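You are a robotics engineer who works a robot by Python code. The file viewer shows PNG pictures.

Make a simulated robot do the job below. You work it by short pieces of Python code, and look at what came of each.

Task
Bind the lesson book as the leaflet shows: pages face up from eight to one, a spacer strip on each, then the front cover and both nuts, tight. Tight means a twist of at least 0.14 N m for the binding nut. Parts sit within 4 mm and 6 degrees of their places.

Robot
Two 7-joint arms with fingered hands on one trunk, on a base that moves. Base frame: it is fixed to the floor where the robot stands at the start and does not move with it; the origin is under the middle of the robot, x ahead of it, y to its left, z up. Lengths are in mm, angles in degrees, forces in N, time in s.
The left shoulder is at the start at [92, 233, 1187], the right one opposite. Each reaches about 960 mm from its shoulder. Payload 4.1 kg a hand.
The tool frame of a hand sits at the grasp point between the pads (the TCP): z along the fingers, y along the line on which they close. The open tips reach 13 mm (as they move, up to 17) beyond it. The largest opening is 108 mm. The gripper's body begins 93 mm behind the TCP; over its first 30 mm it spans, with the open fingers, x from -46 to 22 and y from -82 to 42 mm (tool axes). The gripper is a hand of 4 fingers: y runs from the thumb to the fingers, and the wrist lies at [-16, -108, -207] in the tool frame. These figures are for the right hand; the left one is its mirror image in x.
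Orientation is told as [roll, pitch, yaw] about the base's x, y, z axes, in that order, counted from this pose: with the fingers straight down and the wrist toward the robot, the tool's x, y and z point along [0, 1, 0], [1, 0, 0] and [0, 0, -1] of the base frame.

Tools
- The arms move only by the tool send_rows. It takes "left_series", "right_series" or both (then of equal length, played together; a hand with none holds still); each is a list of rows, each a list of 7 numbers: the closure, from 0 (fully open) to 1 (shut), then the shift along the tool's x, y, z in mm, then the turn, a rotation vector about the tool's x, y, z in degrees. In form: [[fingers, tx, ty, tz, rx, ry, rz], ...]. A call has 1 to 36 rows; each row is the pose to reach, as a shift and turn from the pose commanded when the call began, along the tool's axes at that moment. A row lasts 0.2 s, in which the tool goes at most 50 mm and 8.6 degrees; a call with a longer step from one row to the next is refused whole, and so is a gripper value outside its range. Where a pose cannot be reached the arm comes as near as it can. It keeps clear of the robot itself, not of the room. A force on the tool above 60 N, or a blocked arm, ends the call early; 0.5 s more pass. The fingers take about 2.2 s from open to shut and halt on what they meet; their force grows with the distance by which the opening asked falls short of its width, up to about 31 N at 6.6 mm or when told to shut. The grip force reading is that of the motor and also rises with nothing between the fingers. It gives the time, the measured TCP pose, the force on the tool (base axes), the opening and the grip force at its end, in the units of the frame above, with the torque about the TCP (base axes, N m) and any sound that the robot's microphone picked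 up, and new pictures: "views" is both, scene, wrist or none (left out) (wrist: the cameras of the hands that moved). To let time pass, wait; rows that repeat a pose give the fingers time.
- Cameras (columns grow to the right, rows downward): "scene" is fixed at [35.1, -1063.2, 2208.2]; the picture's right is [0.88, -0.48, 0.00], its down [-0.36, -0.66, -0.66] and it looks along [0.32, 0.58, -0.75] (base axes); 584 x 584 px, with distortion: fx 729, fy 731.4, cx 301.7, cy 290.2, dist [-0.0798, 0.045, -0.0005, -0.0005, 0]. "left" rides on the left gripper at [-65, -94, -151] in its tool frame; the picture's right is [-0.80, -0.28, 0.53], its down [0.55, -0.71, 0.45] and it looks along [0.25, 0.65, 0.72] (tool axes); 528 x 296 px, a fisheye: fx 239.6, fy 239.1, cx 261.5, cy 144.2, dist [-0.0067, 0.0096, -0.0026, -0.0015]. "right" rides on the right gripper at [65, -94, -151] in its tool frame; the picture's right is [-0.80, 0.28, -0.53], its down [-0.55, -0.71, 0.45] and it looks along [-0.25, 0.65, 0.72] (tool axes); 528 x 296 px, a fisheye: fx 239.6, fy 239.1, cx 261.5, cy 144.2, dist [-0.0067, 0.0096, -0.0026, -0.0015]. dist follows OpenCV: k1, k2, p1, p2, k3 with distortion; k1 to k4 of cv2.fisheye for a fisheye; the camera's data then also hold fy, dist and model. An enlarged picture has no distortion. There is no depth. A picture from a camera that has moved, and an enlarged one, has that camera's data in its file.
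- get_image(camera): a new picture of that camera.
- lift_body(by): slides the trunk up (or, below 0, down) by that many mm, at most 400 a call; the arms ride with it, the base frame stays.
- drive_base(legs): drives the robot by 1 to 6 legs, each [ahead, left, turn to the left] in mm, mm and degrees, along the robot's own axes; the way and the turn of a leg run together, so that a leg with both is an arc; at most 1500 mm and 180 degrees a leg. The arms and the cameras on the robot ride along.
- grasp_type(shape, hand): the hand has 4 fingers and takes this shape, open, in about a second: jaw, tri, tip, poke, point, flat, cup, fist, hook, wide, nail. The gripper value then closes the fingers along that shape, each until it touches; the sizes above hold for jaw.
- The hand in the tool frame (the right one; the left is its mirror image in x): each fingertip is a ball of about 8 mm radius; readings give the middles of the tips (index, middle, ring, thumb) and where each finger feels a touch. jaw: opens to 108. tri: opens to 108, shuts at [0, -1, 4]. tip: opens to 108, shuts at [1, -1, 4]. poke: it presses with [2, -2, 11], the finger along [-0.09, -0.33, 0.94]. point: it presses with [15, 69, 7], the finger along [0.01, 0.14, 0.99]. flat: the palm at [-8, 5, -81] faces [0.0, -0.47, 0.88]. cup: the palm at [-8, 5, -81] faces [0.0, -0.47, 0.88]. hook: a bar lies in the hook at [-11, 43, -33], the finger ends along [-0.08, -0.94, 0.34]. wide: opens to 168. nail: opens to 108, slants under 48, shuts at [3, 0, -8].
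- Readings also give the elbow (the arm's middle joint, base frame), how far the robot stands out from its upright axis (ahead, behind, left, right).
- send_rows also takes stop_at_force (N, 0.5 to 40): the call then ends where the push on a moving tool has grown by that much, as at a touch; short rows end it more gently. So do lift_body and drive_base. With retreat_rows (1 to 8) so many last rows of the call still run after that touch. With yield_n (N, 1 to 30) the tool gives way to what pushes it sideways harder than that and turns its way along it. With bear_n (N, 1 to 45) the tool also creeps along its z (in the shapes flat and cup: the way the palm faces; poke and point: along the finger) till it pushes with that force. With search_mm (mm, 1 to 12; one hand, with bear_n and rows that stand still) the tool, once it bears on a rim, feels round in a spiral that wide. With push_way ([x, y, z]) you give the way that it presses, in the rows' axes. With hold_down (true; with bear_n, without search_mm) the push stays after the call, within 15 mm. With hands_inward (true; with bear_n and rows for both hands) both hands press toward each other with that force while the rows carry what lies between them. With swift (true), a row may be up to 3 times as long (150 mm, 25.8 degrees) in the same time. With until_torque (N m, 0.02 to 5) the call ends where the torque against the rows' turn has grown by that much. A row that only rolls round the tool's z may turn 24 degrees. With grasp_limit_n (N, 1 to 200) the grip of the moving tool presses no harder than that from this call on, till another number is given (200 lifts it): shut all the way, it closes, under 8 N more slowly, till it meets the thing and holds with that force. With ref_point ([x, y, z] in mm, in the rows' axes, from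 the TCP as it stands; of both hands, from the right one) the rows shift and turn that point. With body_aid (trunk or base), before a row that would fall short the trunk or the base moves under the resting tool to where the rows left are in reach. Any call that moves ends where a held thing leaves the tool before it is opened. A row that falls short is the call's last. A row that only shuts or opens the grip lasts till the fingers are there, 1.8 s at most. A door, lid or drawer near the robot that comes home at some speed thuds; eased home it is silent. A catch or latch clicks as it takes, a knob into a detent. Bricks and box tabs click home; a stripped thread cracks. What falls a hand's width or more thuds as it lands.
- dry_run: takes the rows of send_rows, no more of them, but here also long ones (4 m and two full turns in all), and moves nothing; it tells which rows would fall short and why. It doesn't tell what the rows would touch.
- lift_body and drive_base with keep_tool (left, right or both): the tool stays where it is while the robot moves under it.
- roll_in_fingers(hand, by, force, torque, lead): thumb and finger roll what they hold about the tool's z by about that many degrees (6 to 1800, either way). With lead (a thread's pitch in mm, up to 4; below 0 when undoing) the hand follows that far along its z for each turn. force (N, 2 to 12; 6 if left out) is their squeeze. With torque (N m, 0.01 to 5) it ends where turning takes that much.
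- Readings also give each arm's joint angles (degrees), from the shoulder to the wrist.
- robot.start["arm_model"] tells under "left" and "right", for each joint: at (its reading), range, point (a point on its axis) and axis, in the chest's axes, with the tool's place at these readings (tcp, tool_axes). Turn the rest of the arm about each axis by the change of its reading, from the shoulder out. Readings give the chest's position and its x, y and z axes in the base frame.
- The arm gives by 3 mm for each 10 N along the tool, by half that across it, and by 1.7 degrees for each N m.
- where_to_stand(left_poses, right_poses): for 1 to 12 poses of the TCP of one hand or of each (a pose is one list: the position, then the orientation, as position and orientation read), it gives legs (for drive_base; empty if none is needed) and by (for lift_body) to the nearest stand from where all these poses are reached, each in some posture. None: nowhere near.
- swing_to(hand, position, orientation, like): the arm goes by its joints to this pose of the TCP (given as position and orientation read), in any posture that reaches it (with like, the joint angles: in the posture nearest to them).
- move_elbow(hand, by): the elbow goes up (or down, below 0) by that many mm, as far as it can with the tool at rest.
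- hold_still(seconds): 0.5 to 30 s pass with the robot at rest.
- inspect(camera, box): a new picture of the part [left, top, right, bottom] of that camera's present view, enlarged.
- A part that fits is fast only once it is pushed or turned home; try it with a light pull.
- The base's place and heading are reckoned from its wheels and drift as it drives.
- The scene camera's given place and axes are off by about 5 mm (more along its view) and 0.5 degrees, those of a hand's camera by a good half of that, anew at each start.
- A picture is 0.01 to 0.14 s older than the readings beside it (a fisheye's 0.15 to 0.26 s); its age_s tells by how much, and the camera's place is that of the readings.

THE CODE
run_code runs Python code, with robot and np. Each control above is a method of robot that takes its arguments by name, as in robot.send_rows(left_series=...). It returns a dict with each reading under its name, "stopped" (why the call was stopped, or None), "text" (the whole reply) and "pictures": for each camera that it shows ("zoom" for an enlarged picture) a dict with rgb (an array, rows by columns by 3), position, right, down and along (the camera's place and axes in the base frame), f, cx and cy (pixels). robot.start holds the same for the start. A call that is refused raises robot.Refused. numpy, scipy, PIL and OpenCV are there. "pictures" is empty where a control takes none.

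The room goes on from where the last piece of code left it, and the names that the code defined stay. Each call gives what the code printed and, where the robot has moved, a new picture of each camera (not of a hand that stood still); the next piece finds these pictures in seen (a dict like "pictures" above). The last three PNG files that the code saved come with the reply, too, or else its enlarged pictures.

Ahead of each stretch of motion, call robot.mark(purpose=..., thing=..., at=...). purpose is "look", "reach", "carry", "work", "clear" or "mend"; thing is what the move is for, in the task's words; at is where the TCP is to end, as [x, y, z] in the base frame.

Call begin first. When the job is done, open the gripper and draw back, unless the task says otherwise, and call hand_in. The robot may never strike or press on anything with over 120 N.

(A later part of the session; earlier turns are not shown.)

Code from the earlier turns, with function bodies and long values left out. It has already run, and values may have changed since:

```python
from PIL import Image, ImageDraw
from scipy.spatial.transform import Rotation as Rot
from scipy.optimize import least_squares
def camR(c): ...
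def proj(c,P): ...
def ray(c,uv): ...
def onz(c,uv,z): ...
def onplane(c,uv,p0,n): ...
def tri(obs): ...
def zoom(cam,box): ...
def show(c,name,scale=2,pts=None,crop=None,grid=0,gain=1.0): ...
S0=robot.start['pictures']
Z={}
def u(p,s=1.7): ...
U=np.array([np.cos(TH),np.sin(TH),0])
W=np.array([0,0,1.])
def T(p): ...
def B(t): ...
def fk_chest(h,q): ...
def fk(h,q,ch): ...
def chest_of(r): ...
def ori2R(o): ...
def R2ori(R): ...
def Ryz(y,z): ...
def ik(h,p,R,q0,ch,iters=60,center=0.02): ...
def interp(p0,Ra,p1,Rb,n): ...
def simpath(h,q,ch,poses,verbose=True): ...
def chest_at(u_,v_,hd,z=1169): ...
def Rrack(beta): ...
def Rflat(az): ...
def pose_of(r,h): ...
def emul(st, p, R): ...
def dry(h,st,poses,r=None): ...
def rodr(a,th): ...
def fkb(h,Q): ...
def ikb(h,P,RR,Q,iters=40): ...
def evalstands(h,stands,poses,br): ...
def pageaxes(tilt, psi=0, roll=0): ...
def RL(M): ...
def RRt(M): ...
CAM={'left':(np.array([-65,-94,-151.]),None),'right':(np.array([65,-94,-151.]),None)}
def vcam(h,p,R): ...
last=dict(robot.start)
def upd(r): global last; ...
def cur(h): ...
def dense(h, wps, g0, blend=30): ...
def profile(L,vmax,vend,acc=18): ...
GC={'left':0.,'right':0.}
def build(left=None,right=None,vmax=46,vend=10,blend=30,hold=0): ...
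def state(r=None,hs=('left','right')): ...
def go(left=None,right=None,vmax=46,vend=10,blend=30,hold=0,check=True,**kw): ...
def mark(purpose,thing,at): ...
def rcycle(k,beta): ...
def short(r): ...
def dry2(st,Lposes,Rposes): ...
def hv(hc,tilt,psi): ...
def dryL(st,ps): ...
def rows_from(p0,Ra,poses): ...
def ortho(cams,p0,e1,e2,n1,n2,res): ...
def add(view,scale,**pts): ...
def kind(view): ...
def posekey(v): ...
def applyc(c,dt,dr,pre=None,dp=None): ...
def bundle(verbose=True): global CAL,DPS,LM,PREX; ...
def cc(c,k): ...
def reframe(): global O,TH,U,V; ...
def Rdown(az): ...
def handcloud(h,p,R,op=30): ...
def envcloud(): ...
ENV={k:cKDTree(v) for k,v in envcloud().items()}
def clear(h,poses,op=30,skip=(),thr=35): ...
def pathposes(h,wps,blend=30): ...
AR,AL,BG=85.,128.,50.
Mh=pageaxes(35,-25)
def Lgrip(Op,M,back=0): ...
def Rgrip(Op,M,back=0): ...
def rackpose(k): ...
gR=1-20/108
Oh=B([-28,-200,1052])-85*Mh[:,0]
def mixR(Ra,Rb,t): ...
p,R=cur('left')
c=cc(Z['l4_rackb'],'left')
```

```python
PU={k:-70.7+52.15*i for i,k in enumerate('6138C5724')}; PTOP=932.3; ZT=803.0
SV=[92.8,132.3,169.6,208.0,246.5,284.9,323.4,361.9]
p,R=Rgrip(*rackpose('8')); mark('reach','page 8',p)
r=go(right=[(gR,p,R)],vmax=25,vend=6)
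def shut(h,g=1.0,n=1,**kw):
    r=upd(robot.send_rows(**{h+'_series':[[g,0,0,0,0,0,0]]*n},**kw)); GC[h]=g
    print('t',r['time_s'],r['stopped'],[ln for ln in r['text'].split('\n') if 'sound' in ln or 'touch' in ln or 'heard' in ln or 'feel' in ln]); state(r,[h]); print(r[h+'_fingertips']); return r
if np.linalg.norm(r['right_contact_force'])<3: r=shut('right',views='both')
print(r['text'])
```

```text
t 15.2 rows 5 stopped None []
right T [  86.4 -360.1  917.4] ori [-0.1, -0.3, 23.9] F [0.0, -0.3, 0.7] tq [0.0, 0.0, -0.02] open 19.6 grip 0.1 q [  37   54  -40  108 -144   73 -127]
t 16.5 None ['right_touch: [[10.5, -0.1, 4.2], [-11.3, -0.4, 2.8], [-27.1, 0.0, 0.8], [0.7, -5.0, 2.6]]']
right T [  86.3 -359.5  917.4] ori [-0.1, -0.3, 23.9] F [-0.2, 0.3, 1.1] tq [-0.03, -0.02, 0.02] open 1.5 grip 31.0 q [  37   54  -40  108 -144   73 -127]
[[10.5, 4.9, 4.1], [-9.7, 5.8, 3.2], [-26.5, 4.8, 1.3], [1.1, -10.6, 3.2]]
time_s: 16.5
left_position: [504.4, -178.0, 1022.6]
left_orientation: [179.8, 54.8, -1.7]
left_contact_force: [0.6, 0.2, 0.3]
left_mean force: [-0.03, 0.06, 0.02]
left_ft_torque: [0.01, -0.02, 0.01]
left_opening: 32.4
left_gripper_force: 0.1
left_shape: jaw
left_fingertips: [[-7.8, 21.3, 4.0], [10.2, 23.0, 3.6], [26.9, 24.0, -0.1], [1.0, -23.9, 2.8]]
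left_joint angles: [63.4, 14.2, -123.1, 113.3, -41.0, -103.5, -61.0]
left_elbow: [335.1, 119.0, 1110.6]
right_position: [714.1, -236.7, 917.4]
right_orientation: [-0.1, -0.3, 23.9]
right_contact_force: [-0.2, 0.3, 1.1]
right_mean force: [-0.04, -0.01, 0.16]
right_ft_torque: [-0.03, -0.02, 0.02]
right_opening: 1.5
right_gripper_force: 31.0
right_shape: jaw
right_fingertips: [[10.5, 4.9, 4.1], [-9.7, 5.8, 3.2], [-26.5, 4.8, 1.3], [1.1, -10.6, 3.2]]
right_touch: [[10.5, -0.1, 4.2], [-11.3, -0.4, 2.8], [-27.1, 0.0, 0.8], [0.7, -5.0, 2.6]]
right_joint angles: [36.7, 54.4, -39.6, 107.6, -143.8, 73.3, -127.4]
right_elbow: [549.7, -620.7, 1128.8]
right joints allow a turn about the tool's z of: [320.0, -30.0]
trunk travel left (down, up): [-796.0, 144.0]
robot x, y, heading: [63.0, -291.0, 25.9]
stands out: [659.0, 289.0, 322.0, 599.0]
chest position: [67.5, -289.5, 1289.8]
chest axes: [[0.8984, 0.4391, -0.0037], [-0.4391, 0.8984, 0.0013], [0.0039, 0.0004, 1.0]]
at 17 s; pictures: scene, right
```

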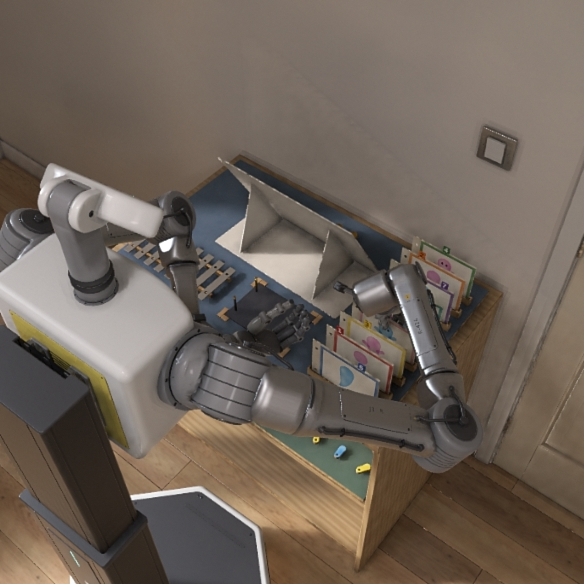

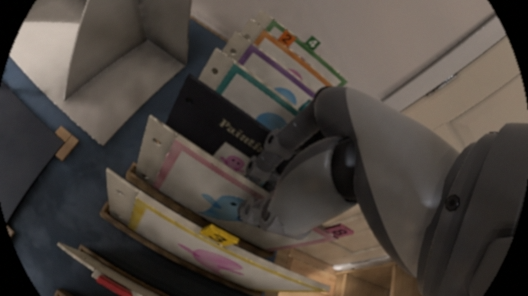

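```python
def handcloud(h,p,R,op=30):
    sx=1 if h=='right' else -1; pts=[]
    for x in(-30,-10,10):
        for y,z,r_ in[(op/2+8,3,8.5),(22+op/2,-11,8.5),(36+op*0.42,-39,9.5),(36+op*0.2,-62,10),(33,-85,10),(25,-120,14)]: pts.append((x*sx,y,z,r_))
    for y,z,r_ in[(-op/2-8,3,9),(-op/2-14,-19,11),(-26-op/3,-56,14),(-45,-90,24)]: pts.append((0,y,z,r_))
    pts+=[(65*sx,-94,-151,28),(-16*sx,-108,-207,62),(-12*sx,-30,-130,48)]
    pts=np.array(pts,float); return pts[:,:3]@R.T+p,pts[:,3]
PG=np.array([(a_,b_,0) for a_ in np.linspace(-11.5,168,10) for b_ in np.linspace(-64,64,8)])
def pageclear(poses,h,off,skip=(),other=None):
    out={}
    for p,R in poses:
        Op=p+R@off[0]; M=R@off[1]; c=PG@M.T+Op
        for k,t in ENV.items():
            if k not in skip: out[k]=min(out.get(k,1e9),t.query(c)[0].min())
        if other is not None:
            hc_,r_=other; out['hand']=min(out.get('hand',1e9),(np.linalg.norm(c[:,None]-hc_[None],axis=2)-r_).min())
    return {k:round(v) for k,v in out.items() if v<45}
p,R=cur('right'); Op,M=rackpose('8')
offR=(np.array([AR,-2.5,BG]),np.array([[-1,0,0],[0,0,-1],[0,-1,0.]]).T)
print(R.T@(Op-p),R.T@M)
wr=[(1,p+[0,0,165],R),(1,)+Rgrip(Oh,Mh,55)]
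pp=pathposes('right',wr)
print(pageclear(pp,'right',offR,skip=('p8','table'),other=handcloud('left',*cur('left'),32)),clear('right',pp[8:],op=5,skip=('p8',)))
mark('carry','page 8',wr[-1][1])
r=go(right=wr,vmax=40,views='both'); print(r['right_touch'])
```

```text
[85.27 -0.33 48.95] [[-1.   -0.    0.01]
 [-0.01  0.01 -1.  ]
 [ 0.   -1.   -0.01]]
{'p3': 29, 'hand': 35} {}
t 20.2 rows 16 stopped None ['right_touch: [[8.6, 0.7, 3.9], [-10.5, 0.3, 2.9], [-26.9, -2.2, -0.6], [0.0, -3.7, 3.4]]']
right T [  51.6 -238.  1111. ] ori [-0.2, 55.1, -2.0] F [0.6, 0.0, -1.4] tq [-0.03, -0.03, -0.02] open 0.2 grip 30.9 q [  74   46  -61   73  -80  102 -110]
[[8.6, 0.7, 3.9], [-10.5, 0.3, 2.9], [-26.9, -2.2, -0.6], [0.0, -3.7, 3.4]]
at 20 s; pictures: scene, right
```

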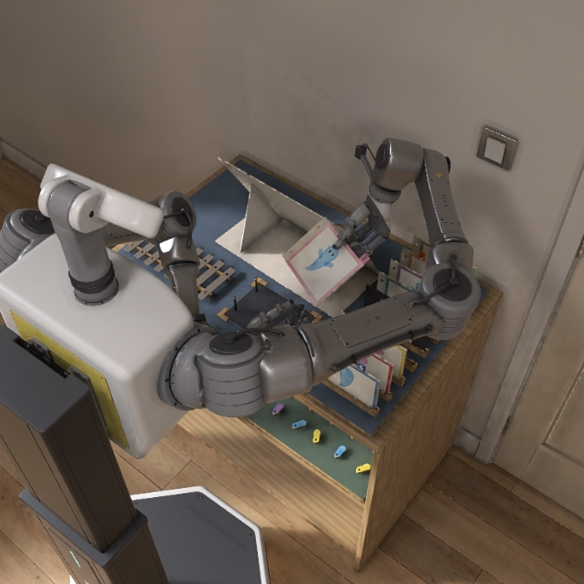

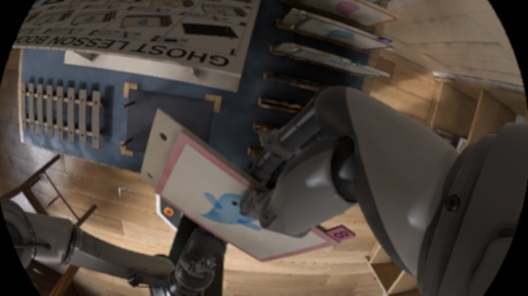

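```python
def full(cam): return robot.get_image(camera=cam)['pictures'][cam]
def basecam(cam):
    if cam=='scene': return cc(S0['scene'],'scene')
    return cc(vcam(cam,*cur(cam)),cam)
def zoomat(cam,P,pad=8,minsz=0):
    uv=proj(basecam(cam),P); H,Wd=S0[cam]['rgb'].shape[:2]
    lo=uv.min(0)-pad; hi=uv.max(0)+pad; c=(lo+hi)/2; s_=np.maximum(hi-lo,minsz)/2
    lo=np.maximum(c-s_,0); hi=np.minimum(c+s_,[Wd,H])
    return cc(zoom(cam,[lo[0],lo[1],hi[0],hi[1]]),cam)
def circ(a0,b0,n0,r_,k=16): t=np.linspace(0,2*np.pi,k+1); return np.c_[a0+r_*np.cos(t),b0+r_*np.sin(t),np.full(k+1,n0)]
def rect(a0,a1,b0,b1,n0): return np.array([(a0,b0,n0),(a1,b0,n0),(a1,b1,n0),(a0,b1,n0),(a0,b0,n0)],float)
def overlay(c,name,polys,scale=1.7,gain=1.0,crop=None,grid=50,col=(0,255,0)):
    show(c,name,scale,gain=gain,crop=crop,grid=grid); im=Image.open(name); dr=ImageDraw.Draw(im); x0,y0=(crop[:2] if crop else (0,0))
    for P in polys:
        P=np.array(P); Q=np.vstack([np.linspace(P[i],P[i+1],4) for i in range(len(P)-1)]); uv=(proj(c,Q)-[x0,y0]+.5)*scale-.5
        dr.line([tuple(x) for x in uv],fill=col,width=1)
    im.save(name)
def pagepolys(Op,M): return [P@M.T+Op for P in [rect(12,168,-64,64,2.5),rect(-11.5,12,-64,64,-0.5),circ(0,40,-0.5,4.2),circ(0,-40,-0.5,4.2)]]
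p,R=cur('right'); Op=p+R@np.array([85.3,-1.5,49.]); M=R@offR[1]
P=pagepolys(Op,M); allp=np.vstack(P)
Y={k:zoomat(k,allp) for k in('scene','left','right')}
for k,n in zip(Y,'abc'): print(k,Y[k]['f']); overlay(Y[k],n+'.png',P,gain=1.2)
```

```text
scene 3915.2
left 558.1
right 471.5
at 20 s; pictures: a.png, b.png, c.png
```

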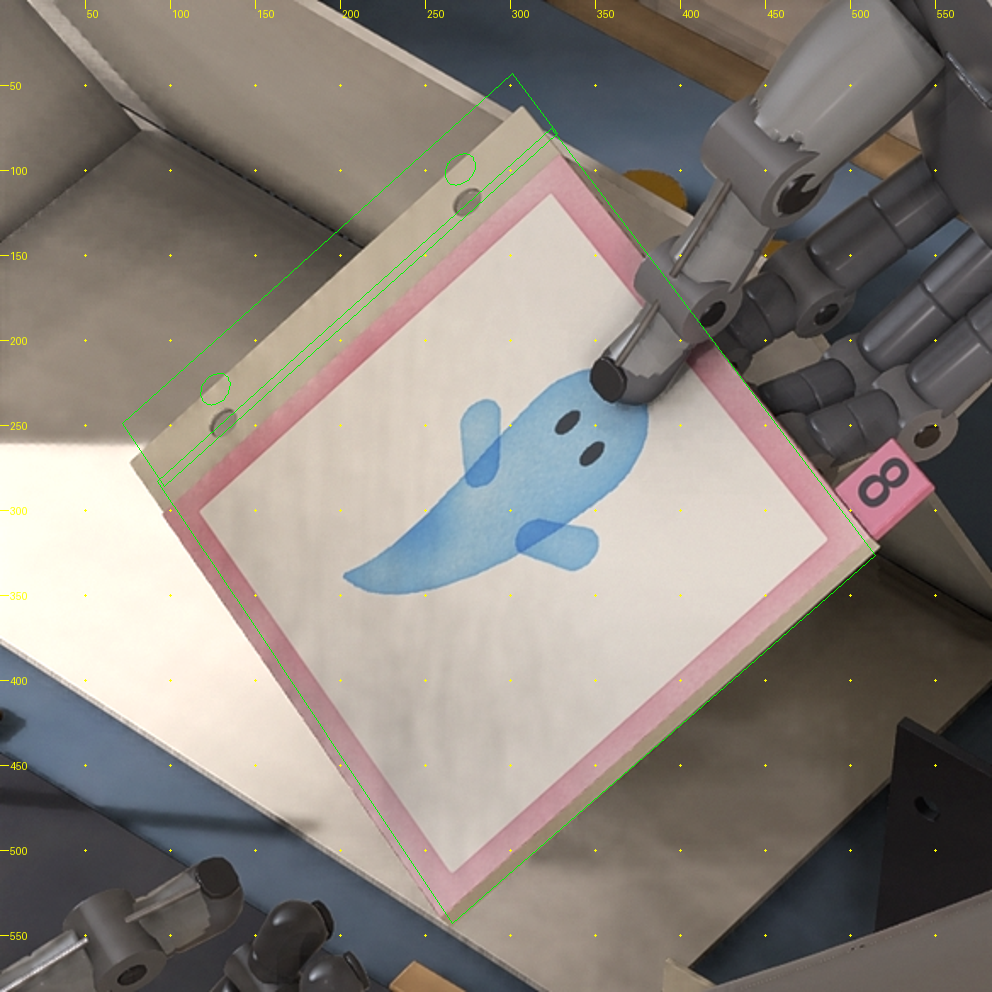

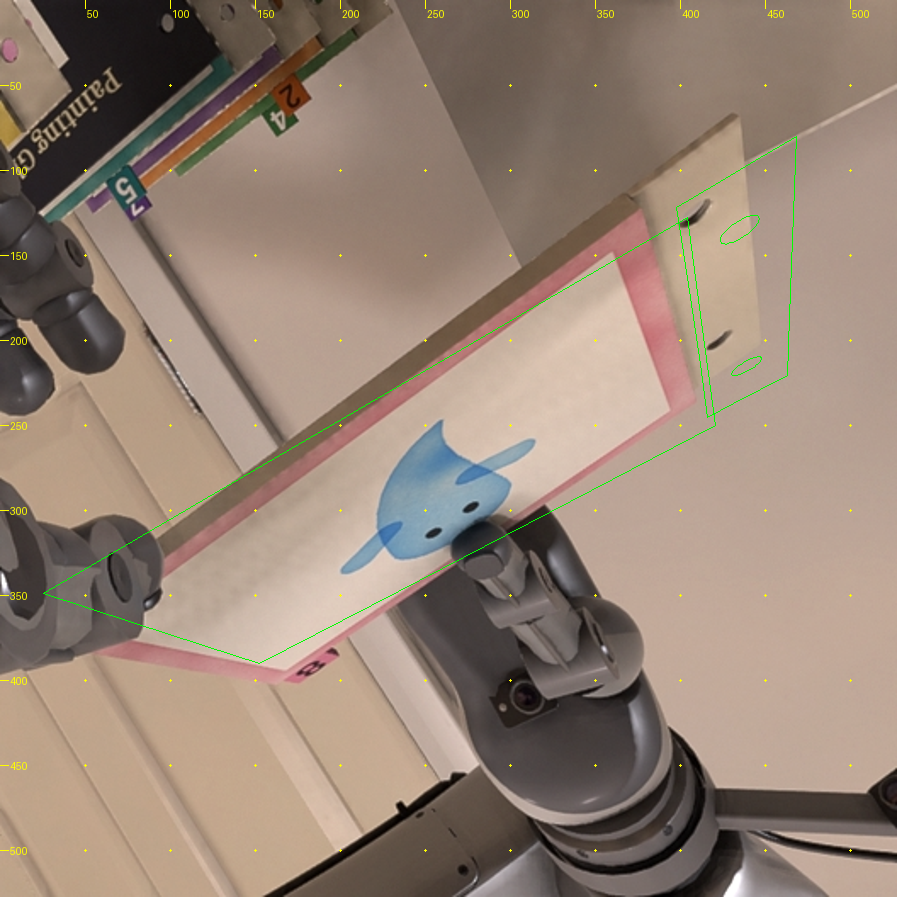

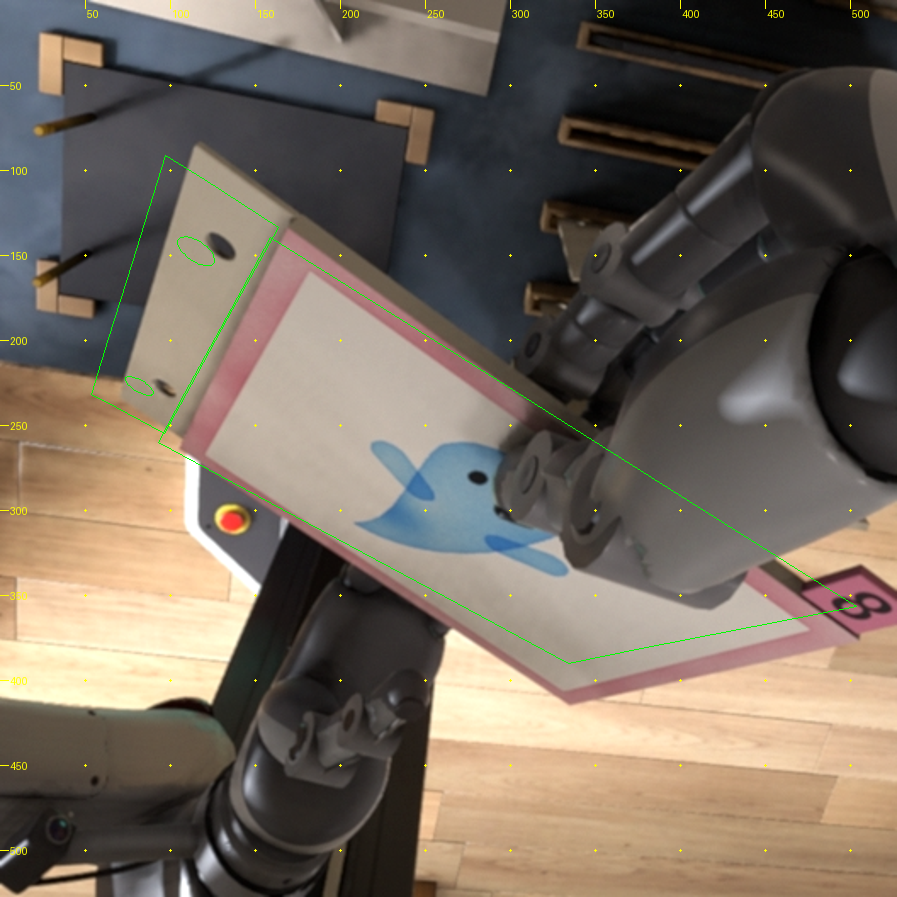

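```python
ob={'scene':dict(hT=(467,202),hB=(223,423),wTL=(552,194),wBL=(200,511),wBR=(452,873),wTR=(826,541),fT=(523,106),fB=(130,463),bTL=(562,156),bBL=(164,513),bBR=(440,917)),
'left':dict(hB=(695,213),hT=(719,340),wBL=(612,253),wTL=(671,410),fB=(739,119),fT=(760,355),bBL=(642,209),bTL=(696,401)),
'right':dict(hT=(220,247),hB=(164,387),wTL=(309,272),wBL=(205,457),wBR=(572,691),wTR=(810,630),fT=(194,148),bTL=(288,226),bBL=(181,447),bBR=(570,704))}
def gm(g):
    a0,a1,wb,nf,fa,hb,ba0,ba1,hh=g
    return dict(hT=(0,hh,nf-0.5),hB=(0,-hh,nf-0.5),wTL=(a0,wb,2.5),wBL=(a0,-wb,2.5),wBR=(a1,-wb,2.5),wTR=(a1,wb,2.5),fT=(fa,hb,nf),fB=(fa,-hb,nf),bTL=(ba0,hb,2.5),bBL=(ba0,-hb,2.5),bBR=(ba1,-hb,2.5))
def res(x):
    G=gm(x[6:15]); Mx=Rot.from_rotvec(x[3:6]).as_matrix()@M; out=[]
    for i,k in enumerate(ob):
        P=np.array([G[n] for n in ob[k]])@Mx.T+Op+x[:3]+x[15+3*i:18+3*i]
        out.append((proj(Y[k],P)-np.array([u(q) for q in ob[k].values()])).ravel())
    return np.r_[np.concatenate(out),x[15:]/0.7,(x[14]-40)*20]
s=least_squares(res,np.r_[np.zeros(6),20,160,56,-.5,-11.5,64,12,168,40,np.zeros(9)]); print(s.x[:3],np.degrees(M.T@s.x[3:6]),s.x[6:15],s.x[15:],np.abs(s.fun).max(),s.fun.std())
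Op=Op+s.x[:3]; M=Rot.from_rotvec(s.x[3:6]).as_matrix()@M
z=zoomat('scene',circ(0,40,0,14)@M.T+Op,pad=0); im=ortho([z],Op+M@[-15,55,-1],M[:,0],-M[:,1],30,30,0.05); show(im,'a.png',1,grid=50,gain=1.2)
z=zoomat('right',circ(0,40,0,18)@M.T+Op,pad=0); show(z,'b.png',1.4,grid=50,gain=1.2)
```

```text
[-0.22 -3.65 -7.94] [-1.32 -5.61  2.08] [ 20.08 160.53  56.57   0.12 -10.99  64.84  12.21 167.48  40.  ] [ 0.41 -0.16 -0.01 -0.07  0.12 -0.29 -0.34  0.04  0.3 ] 3.441362198361702 1.076978727021178
at 20 s; pictures: a.png, b.png
```

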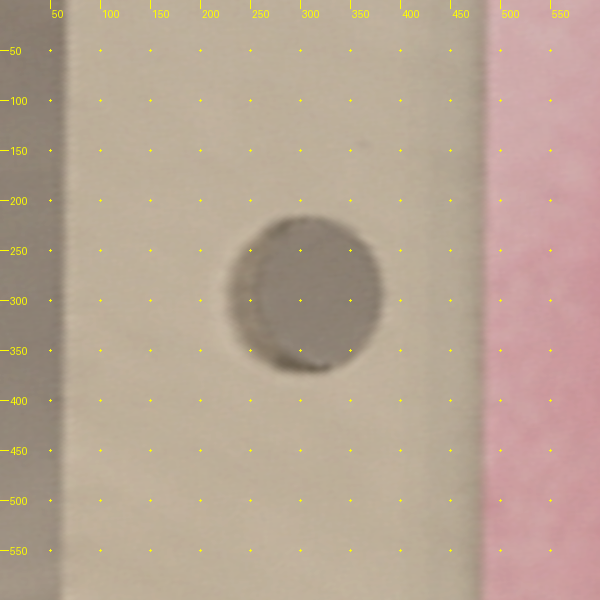

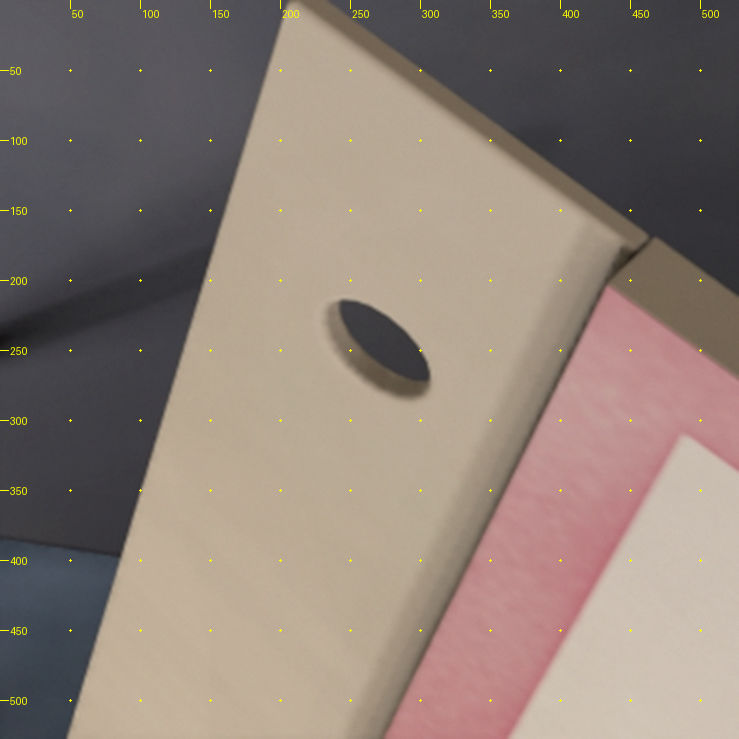

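```python
def postview(cam,n,name):
    P=LM[n]; z=zoomat(cam,[P+[0,0,12],P-[0,0,58],P+U*12,P-U*12],pad=2); v=P-z['position']; v[2]=0; v/=np.linalg.norm(v); e1=np.cross(v,W)
    im=ortho([z],P-15*e1+[0,0,10],e1,-W,30,72,0.08); print(cam,z['f'],np.linalg.norm(P-z['position'])); return im,z
ims=[postview(c_,n_,'')[0] for c_,n_ in[('scene','pn'),('scene','pf'),('right','pn'),('right','pf')]]
show(np.hstack(ims),'a.png',1,grid=125,gain=1.6)
Z['r5_jig']=zoom('right',[110,70,230,170]); c=cc(Z['r5_jig'],'right'); show(c,'b.png',1.7,grid=50,pts=proj(c,[LM[n] for n in LM if n[0] in 'FNp']))
```

```text
scene 10971.1 1792.4038989605135
scene 10971.1 1830.572444806248
right 1969.7 498.0778390007843
right 1969.7 474.81434520733734
at 20 s; pictures: a.png, b.png
```

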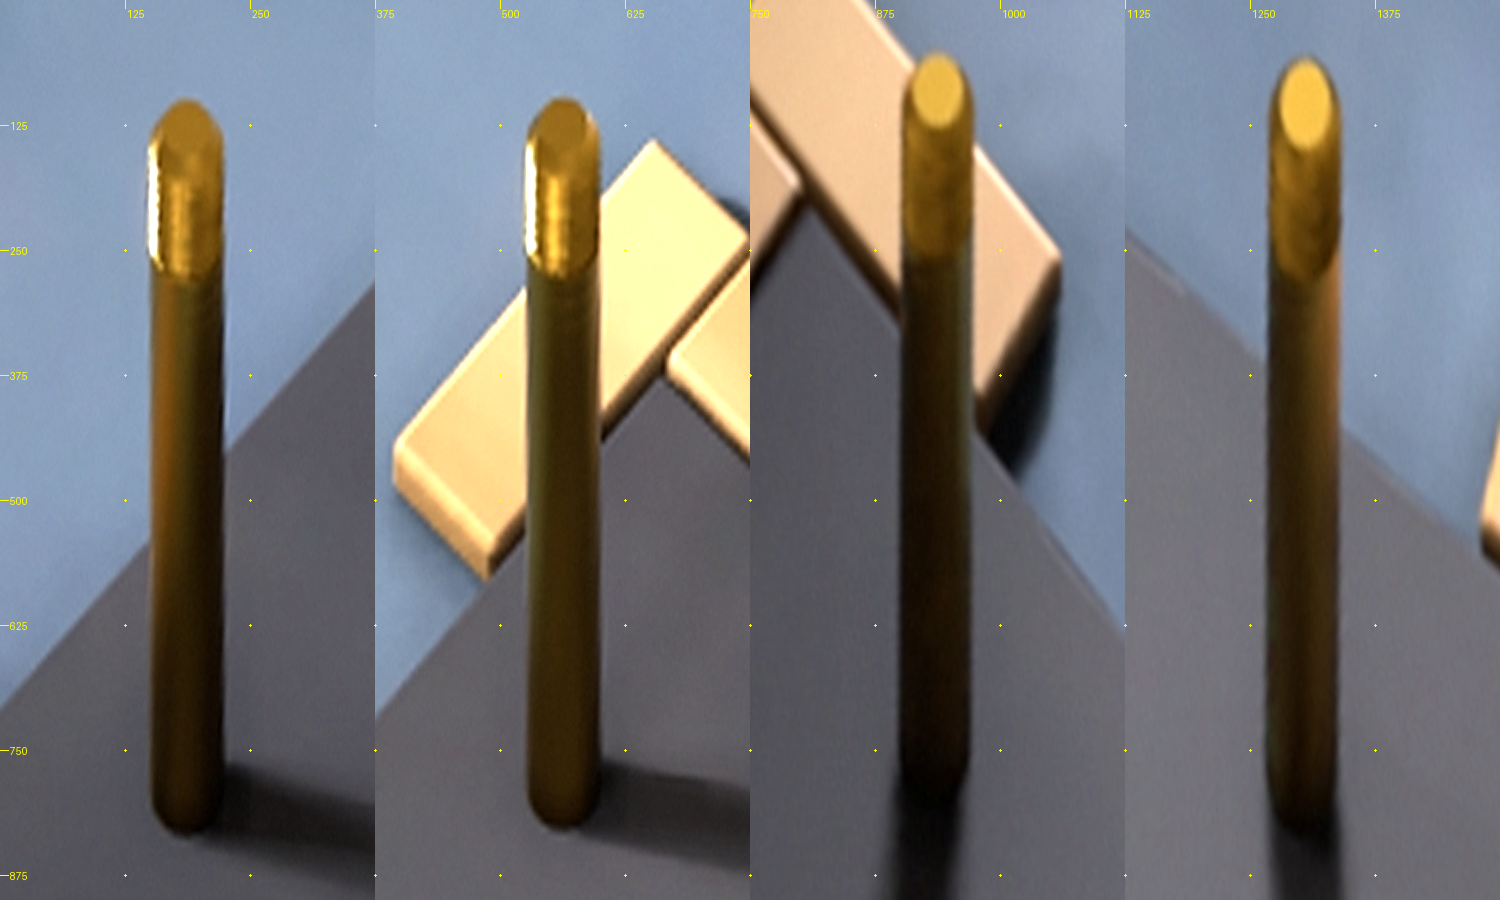

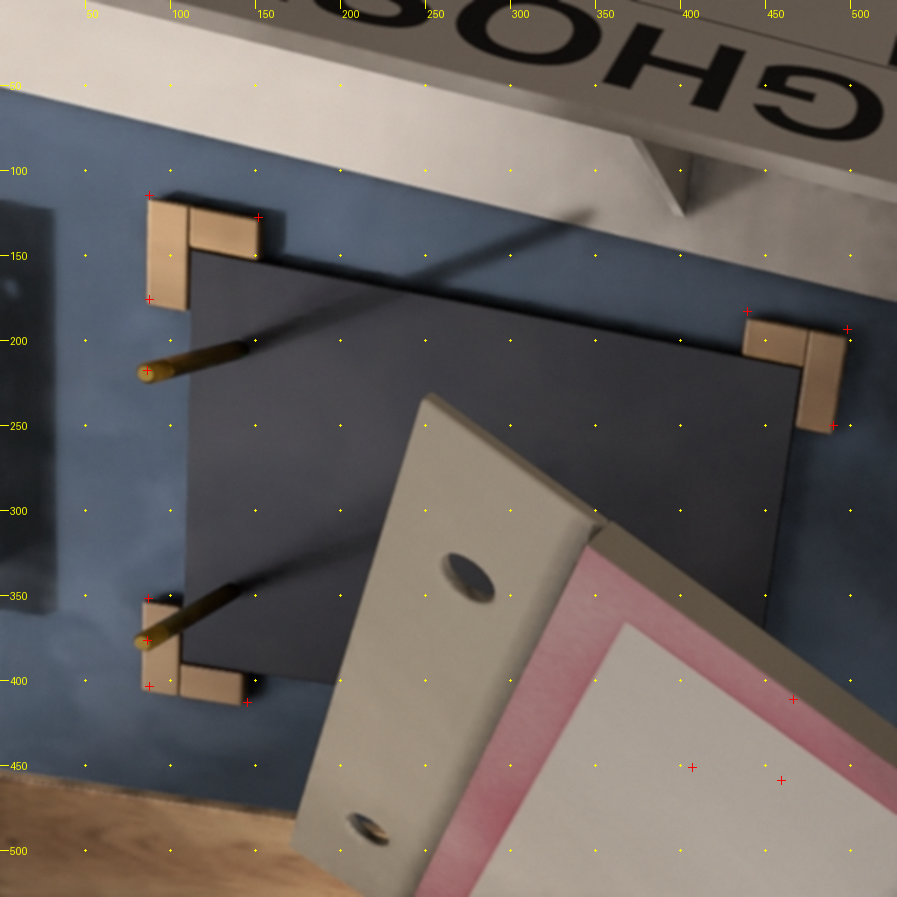

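```python
add('r5_jig',1.7,FLo=(150,200),FLl=(147,304),FLs=(261,220),FRo=(846,337),FRs=(748,319),FRl=(831,433),NLo=(142,690),NLl=(144,601),NLs=(241,705),pf=(146,373),pn=(142,643))
bundle(False); reframe(); print(CAL,LM['pn'],LM['pf'],{k:np.round(v,2) for k,v in DPS.items()})
from scipy.ndimage import map_coordinates, gaussian_filter
def seg(p,q,step=4,trim=2):
    p=np.array(p,float);q=np.array(q,float);L=np.linalg.norm(q-p);t=(q-p)/L
    s_=np.linspace(trim,L-trim,max(2,int(L/step))); return p+s_[:,None]*t,np.tile(t,(len(s_),1))
def ring(a0,b0,n0,r_,k=20):
    t=np.arange(k)*2*np.pi/k; return np.c_[a0+r_*np.cos(t),b0+r_*np.sin(t),np.full(k,n0)],np.c_[-np.sin(t),np.cos(t),0*t]
def rsegs(a0,a1,b0,b1,n0,step=4): return [seg((a0,b0,n0),(a1,b0,n0),step),seg((a1,b0,n0),(a1,b1,n0),step),seg((a1,b1,n0),(a0,b1,n0),step),seg((a0,b1,n0),(a0,b0,n0),step)]
def cat(L): return np.vstack([x[0] for x in L]),np.vstack([x[1] for x in L])
PAGE=dict(coarse=cat(rsegs(20,160.4,-56.7,56.7,2.5)),fine=cat(rsegs(20,160.4,-56.7,56.7,2.5,3)+[ring(0,40,-.5,4,24),ring(0,-40,-.5,4,24)]),box=(-12,168,-65,65),nh=-1.5)
def occl(c,P,sph):
    if sph is None: return np.zeros(len(P),bool)
    C,r_=sph; o=c['position']; D=P-o; L=np.linalg.norm(D,axis=1); D=D/L[:,None]; t=(C-o)@D.T
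    dist=np.sqrt(np.maximum(((C-o)**2).sum(1)[:,None]-t**2,0))
    return ((dist<r_[:,None])&(t>25)&(t<L[None]+2)).any(0)
def densecloud(h,op):
    p,R=cur(h); sx=1 if h=='right' else -1; out=[]
    chains=[[(x*sx,op/2+8,3,9.5),(x*sx,22+op/2,-11,10),(x*sx,36+op*.42,-39,11),(x*sx,33,-85,13)] for x in(-28,-10,10)]+[[(0,-op/2-8,3,10.5),(0,-op/2-14,-19,14),(0,-26-op/3,-56,19),(-5*sx,-45,-90,28),(-12*sx,-60,-140,42)]]
    for ch_ in chains:
        ch_=np.array(ch_,float)
        for i in range(len(ch_)-1): out+=list(np.linspace(ch_[i],ch_[i+1],5))
    out=np.array(out); return out[:,:3]@R.T+p,out[:,3]
def hands():
    a=[densecloud(h,last[h+'_opening']) for h in('left','right')]; return np.vstack([x[0] for x in a]),np.r_[a[0][1],a[1][1]]
def findedges(c,P,Tn,wmm,thr=4.0):
    if 'sm' not in c: c['sm']=gaussian_filter(np.sqrt(c['rgb'].astype(float))*16,(0.9,0.9,0))
    uv=proj(c,P); t=proj(c,P+Tn*0.3)-uv; t/=np.linalg.norm(t,axis=1)[:,None]+1e-9; nrm=np.c_[-t[:,1],t[:,0]]
    ppm=np.linalg.norm(proj(c,P+np.cross(Tn,(P-c['position'])/np.linalg.norm(P-c['position'],axis=1)[:,None])*0.3)-uv,axis=1)/0.3
    ppm=np.maximum(ppm,np.median(ppm)*0.5); w=np.maximum(wmm*ppm,2.0); K=int(min(np.ceil(w.max()),60))+1; s_=np.arange(-K,K+1,0.5)
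    prof=0
    for k in(-1,0,1):
        X=uv[:,None]+s_[None,:,None]*nrm[:,None]+k*t[:,None]
        prof=prof+np.stack([map_coordinates(c['sm'][...,j],[X[...,1],X[...,0]],order=1,mode='nearest') for j in range(3)],-1)/3
    g=np.linalg.norm(np.gradient(prof,0.5,axis=1),axis=2)
    pk=np.zeros_like(g,bool); pk[:,1:-1]=(g[:,1:-1]>=g[:,:-2])&(g[:,1:-1]>g[:,2:])
    sc=np.where(pk&(np.abs(s_)[None]<=w[:,None]),np.sqrt(np.minimum(g,25))*np.exp(-1.0*(s_[None]/w[:,None])**2),0); i=np.clip(sc.argmax(1),1,len(s_)-2); r_=np.arange(len(P))
    g0,g1,g2=g[r_,i-1],g[r_,i],g[r_,i+1]; off=s_[i]+0.5*np.clip(0.5*(g0-g2)/np.minimum(g0-2*g1+g2,-1e-6),-.5,.5)
    H,Wd=c['rgb'].shape[:2]; ok=(sc.max(1)>0)&(g1>thr)&(uv.min(1)>3)&(uv[:,0]<Wd-4)&(uv[:,1]<H-4)&(((P-c['position'])@c['along'])>0)
    return ok,uv+off[:,None]*nrm,nrm,ppm
def postfeat(c,zmin):
    L=[]
    for n in('pn','pf'):
        P=LM[n]; v=P-c['position']; v[2]=0; v/=np.linalg.norm(v); e=np.cross(v,W)
        for sg in(-1,1): L.append(seg(P+sg*2.95*e-[0,0,1.5],(P+sg*2.95*e)*[1,1,0]+[0,0,zmin],2.0,0.5))
        t=np.radians(np.linspace(-50,50,9)); L.append((P+2.15*(np.cos(t)[:,None]*v+np.sin(t)[:,None]*e),-np.sin(t)[:,None]*v+np.cos(t)[:,None]*e))
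    return cat(L)
def boxoccl(c,P,Op,M,box,pad=1.5):
    o=M.T@(c['position']-Op); q=(P-Op)@M; out=np.zeros(len(P),bool)
    for n0 in(-2.5,2.5):
        t=(n0-o[2])/(q[:,2]-o[2]); x=o+t[:,None]*(q-o)
        out|=(t>0)&(t<1)&(x[:,0]>box[0]-pad)&(x[:,0]<box[1]+pad)&(x[:,1]>box[2]-pad)&(x[:,1]<box[3]+pad)
    return out
ZS=[806.0]  # top of the stack
def fitpose(views,model,Op,M,posts=False,widths=(5,3,1.5,0.8,0.6),prior=(6,6.),verbose=True,offsd=1.0):
    cams=sorted({k for k,c in views}); x=np.zeros(6+3*len(cams)); sph=hands(); O0,M0=Op.copy(),M.copy()
    pose=lambda x:(O0+x[:3],Rot.from_rotvec(x[3:6]/100).as_matrix()@M0)
    for w in widths:
        Op,M=pose(x); data=[]
        for k,c in views:
            j=6+3*cams.index(k); off=x[j:j+3]
            mod=model['coarse'] if w>2 else model['fine']; Pm,Tm=mod(c,Op,M) if callable(mod) else mod
            P=Pm@M.T+Op+off; ok,e,nr,ppm=findedges(c,P,Tm@M.T,w); ok&=~occl(c,P,sph)
            data.append((k,c,j,0,Pm[ok],e[ok],nr[ok],ppm[ok]))
            if posts:
                Pw,Tw=postfeat(c,ZS[0]+2); ok,e,nr,ppm=findedges(c,Pw+off,Tw,min(w,2.2)); ok&=~occl(c,Pw,sph)&~boxoccl(c,Pw,Op,M,model['box'])
                data.append((k,c,j,1,Pw[ok],e[ok],nr[ok],ppm[ok]))
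        def res(x,parts=False):
            Op,M=pose(x); out=[(((proj(c,(P if wd else P@M.T+Op)+x[j:j+3])-e)*nr).sum(1)/ppm) if len(P) else np.zeros(0) for k,c,j,wd,P,e,nr,ppm in data]
            if parts: return out
            sg=max(0.15,w/5); o=np.concatenate(out)/sg
            return np.r_[np.sign(o)*np.sqrt(np.log1p(o*o))*0.6,x[:3]/prior[0],x[3:6]/(prior[1]*1.745),x[6:]/offsd]
        s=least_squares(res,x); x=s.x
    Op,M=pose(x); cov=np.linalg.inv(s.jac.T@s.jac)
    if verbose:
        print(' fit:',' '.join('%s%s %d/%d'%(dd[0][0],'P' if dd[3] else '',(np.abs(o)<0.3).sum(),len(o)) for dd,o in zip(data,res(x,True))),'| move',np.round(M.T@(Op-O0),1),np.round(M.T@x[3:6]/1.745,1),'sd',np.round(np.sqrt(np.diag(cov))[:3],2),'off',{k:np.round(x[6+3*i:9+3*i],1).tolist() for i,k in enumerate(cams)})
    return Op,M,{k:x[6+3*i:9+3*i] for i,k in enumerate(cams)}
def pagepolys(Op,M): return [P@M.T+Op for P in [rect(20,160.4,-56.7,56.7,2.5),rect(-12,12,-65,65,-0.5),circ(0,40,-0.5,4),circ(0,-40,-0.5,4)]]
allp=np.vstack(pagepolys(Op,M)); vs=[(k,zoomat(k,allp)) for k in('scene','left','right')]
p,R=cur('right')
for sub in (vs,vs[:1],vs[1:2],vs[2:]):
    O1,M1,of=fitpose(sub,PAGE,Op,M)
print('from nominal'); O1,M1,of=fitpose(vs,PAGE,p+R@np.array([85.3,-1.5,49.]),R@offR[1],widths=(9,6,4,3,1.5,.8,.6)); print(O1-Op)
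Op,M,of=fitpose(vs,PAGE,Op,M)
for (k,c),n in zip(vs[:2],'ab'): overlay(c,n+'.png',pagepolys(Op+of[k],M),gain=1.2)
```

```text
[23.57 23.58 23.54 23.5 ]
{'scene': array([-1.32, -2.2 ,  1.55,  0.15, -0.1 ,  0.57]), 'left': array([ 2.42, -0.37,  3.93,  0.26, -0.17, -0.05]), 'right': array([ 1.77, -0.82,  0.42, -0.39, -0.31,  0.01])} [453.99  42.41 860.7 ] [527.19  74.23 860.4 ] {'left[ 329.  -109.4 1012.7]': array([ 0.13, -0.09,  0.06, -0.01,  0.01, -0.02]), 'left[ 513.6  315.3 1264.1]': array([-0.29, -0.06, -0.23,  0.02,  0.06, -0.01]), 'left[ 534.8  -18.7 1258.7]': array([ 0.23,  0.21,  0.4 ,  0.03, -0.04,  0.  ]), 'left[ 672.1  346.7 1264.3]': array([-0.14,  0.  , -0.09,  0.01,  0.03, -0.01]), 'right[ 451.3 -314.4 1374.5]': array([ 0.6 ,  0.03,  0.07,  0.01, -0.14,  0.01]), 'right[ 454.2 -314.8 1254.9]': array([-1.16, -0.26, -0.4 , -0.05,  0.03, -0.02]), 'right[ 599.7 -213.  1137.2]': array([ 1.46, -0.4 , -0.08, -0.01,  0.02, -0.02]), 'right[ 608.4 -375.8 1374.9]': array([-1.21,  0.44,  0.38,  0.05,  0.16, -0.05]), 'right[ 705.1  -77.1 1273.2]': array([ 0.12,  0.12, -0.05,  0.04, -0.07,  0.19])}
 fit: s 160/204 l 81/155 r 121/160 | move [-0.3  0.2  0.5] [-0.4 -0.   0. ] sd [0.58 0.59 0.59] off {'left': [1.4, 0.7, -1.0], 'right': [-0.2, 0.5, -0.2], 'scene': [-1.2, -1.2, 1.2]}
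 fit: s 188/204 | move [5.3 0.7 6. ] [-0.3 -0.3 -0.1] sd [1.01 1.05 1.07] off {'scene': [-0.1, -0.1, 0.2]}
 fit: l 160/187 | move [-0.9  0.9 -0.5] [0.2 0.2 0.5] sd [1.   0.99 0.99] off {'left': [0.0, 0.0, 0.0]}
 fit: r 134/160 | move [-0.8 -0.9  0.1] [-0.5 -0.1  0.3] sd [0.99 0.99 1.01] off {'right': [-0.0, 0.0, -0.0]}
from nominal
 fit: s 160/204 l 81/155 r 121/160 | move [ 2.5 -4.3 -6.4] [-1.7 -5.7  2.1] sd [0.58 0.59 0.59] off {'left': [1.4, 0.7, -1.1], 'right': [-0.2, 0.5, -0.3], 'scene': [-1.2, -1.3, 1.2]}
[-0.1   0.39  0.55]
 fit: s 160/204 l 81/155 r 121/160 | move [-0.3  0.2  0.5] [-0.4 -0.   0. ] sd [0.58 0.59 0.59] off {'left': [1.4, 0.7, -1.0], 'right': [-0.2, 0.5, -0.2], 'scene': [-1.2, -1.2, 1.2]}
at 20 s; pictures: a.png, b.png
```

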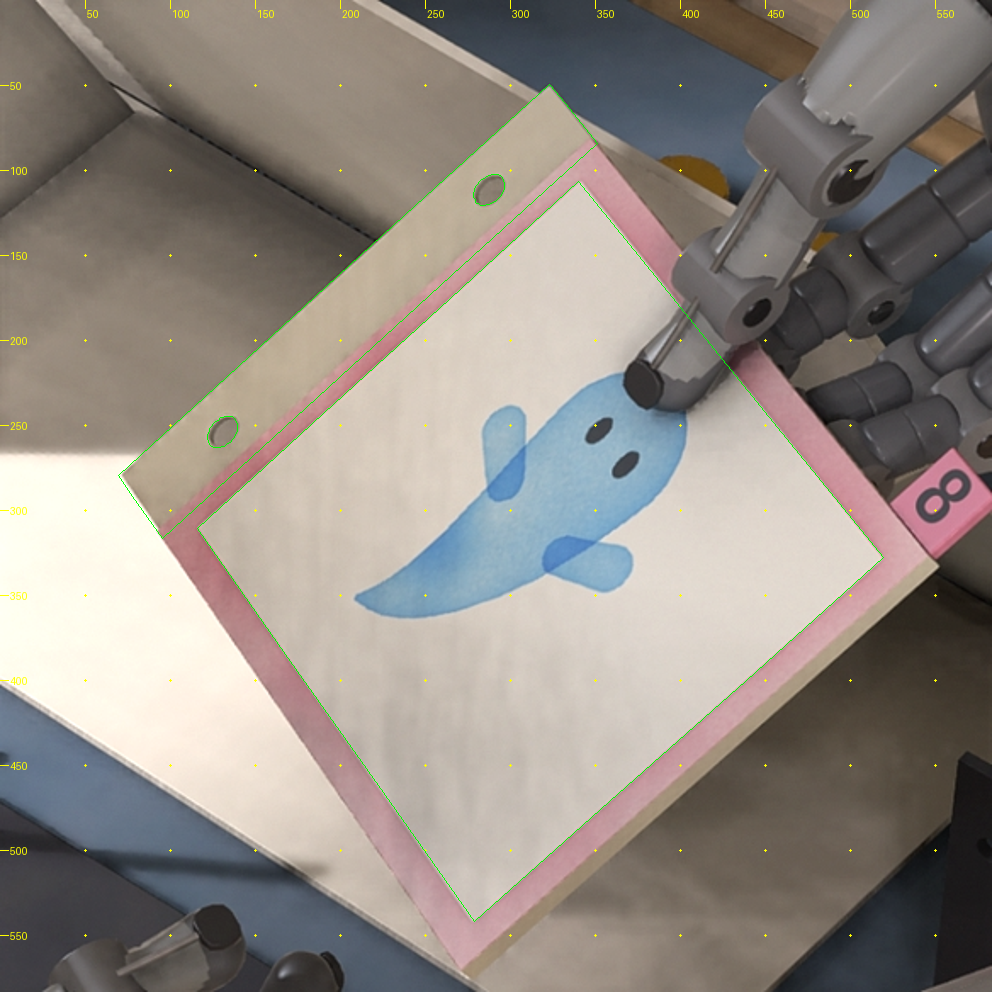

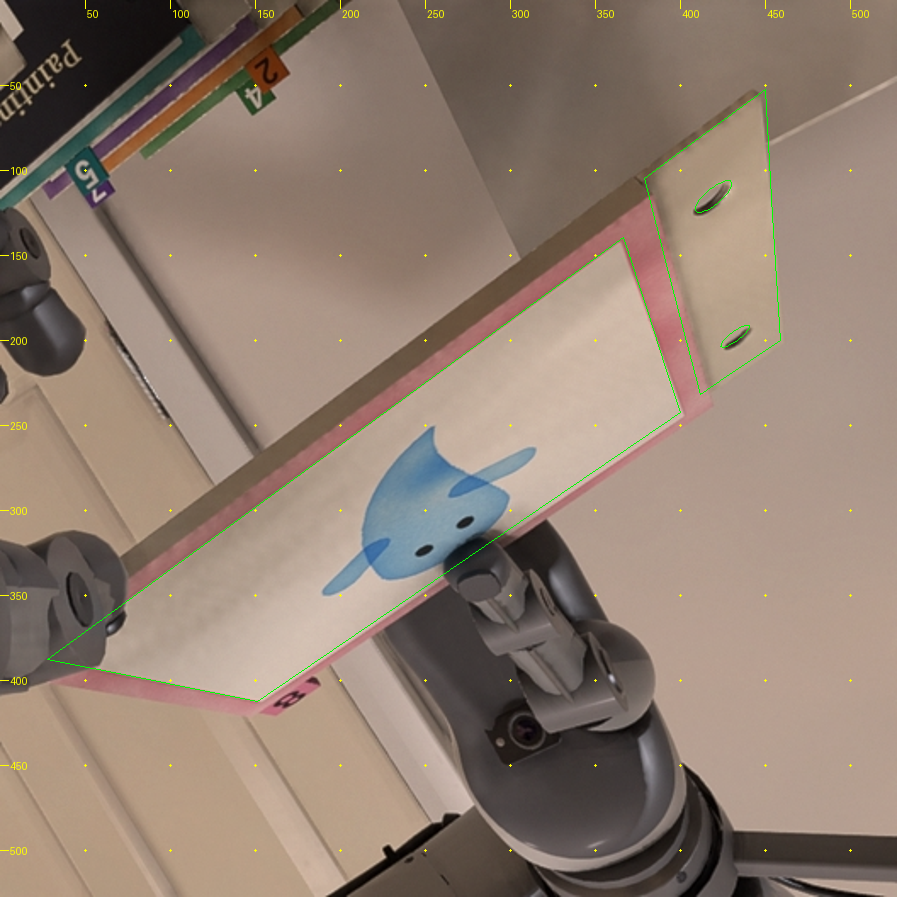

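```python
def edgeoffsets(c,Op,M,feats,w=1.2):
    out=[]
    for Pm,Tm in feats:
        P=Pm@M.T+Op; ok,e,nr,ppm=findedges(c,P,Tm@M.T,w,thr=2); ok&=~occl(c,P,hands())
        Q=np.array([M.T@(onplane(c,e_,Op+M[:,2]*Pm[0,2],M[:,2])-Op) for e_ in e[ok]]); 
        if len(Q)<4: out.append(None); continue
        if Tm.std(0).max()>0.1:
            s=least_squares(lambda x:np.hypot(Q[:,0]-x[0],Q[:,1]-x[1])-x[2],[*Pm.mean(0)[:2],4],loss='cauchy',f_scale=.15); out.append(np.round(s.x,2).tolist())
        else: out.append(round(float(np.median(Q[:,1 if abs(Tm[0,0])>.5 else 0])),2))
    return out
feats=rsegs(20,160.4,-56.7,56.7,2.5,2)+[ring(0,40,-.5,4,40),ring(0,-40,-.5,4,40),seg((-12,-65,-.5),(-12,65,-.5),2)]+rsegs(12.2,168.5,-65,65,2.5,2)
for k,c in vs: print(k,edgeoffsets(c,Op+of[k],M,feats))
for h in('left','right'):
    p,R=cur(h)
    for i in range(2):
        c=full(h); print(h,R.T@(c['position']-p),np.degrees(Rot.from_matrix((camR(c)@R).T@CAM[h][1]).as_rotvec()))
    pf_,Rf,_,_=fk(h,last[h+'_joint angles'],chest_of(last)); print('fk',R.T@(pf_-p),np.degrees(Rot.from_matrix(R.T@Rf).as_rotvec()))
```

```text
scene [-56.91, 160.37, 56.89, 19.96, [0.22, 40.05, 3.88], [0.14, -39.78, 3.87], -11.94, -64.8, 167.99, 64.64, 12.15]
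left [-56.84, 160.4, 60.05, 20.0, [-0.24, 42.6, 3.91], [0.55, -39.52, 3.83], -12.26, -65.2, 167.81, 67.27, 12.09]
right [-56.76, 160.39, 56.74, 20.02, [0.07, 39.7, 3.64], [0.56, -39.5, 3.52], -11.82, -64.78, 167.69, 64.49, 12.25]
left [ -63.79  -94.09 -150.33] [-0.04 -0.11 -0.14]
left [ -63.79  -94.09 -150.33] [-0.04 -0.11 -0.14]
fk [ 0.43 -2.96 -2.44] [0.11 0.05 0.08]
right [  64.13  -93.44 -149.77] [ 0.12  0.09 -0.03]
right [  64.13  -93.44 -149.77] [ 0.12  0.09 -0.03]
fk [-0.79 -3.59  2.36] [-0.2   0.02  0.01]
at 20 s; pictures: none, as the robot has not moved
```

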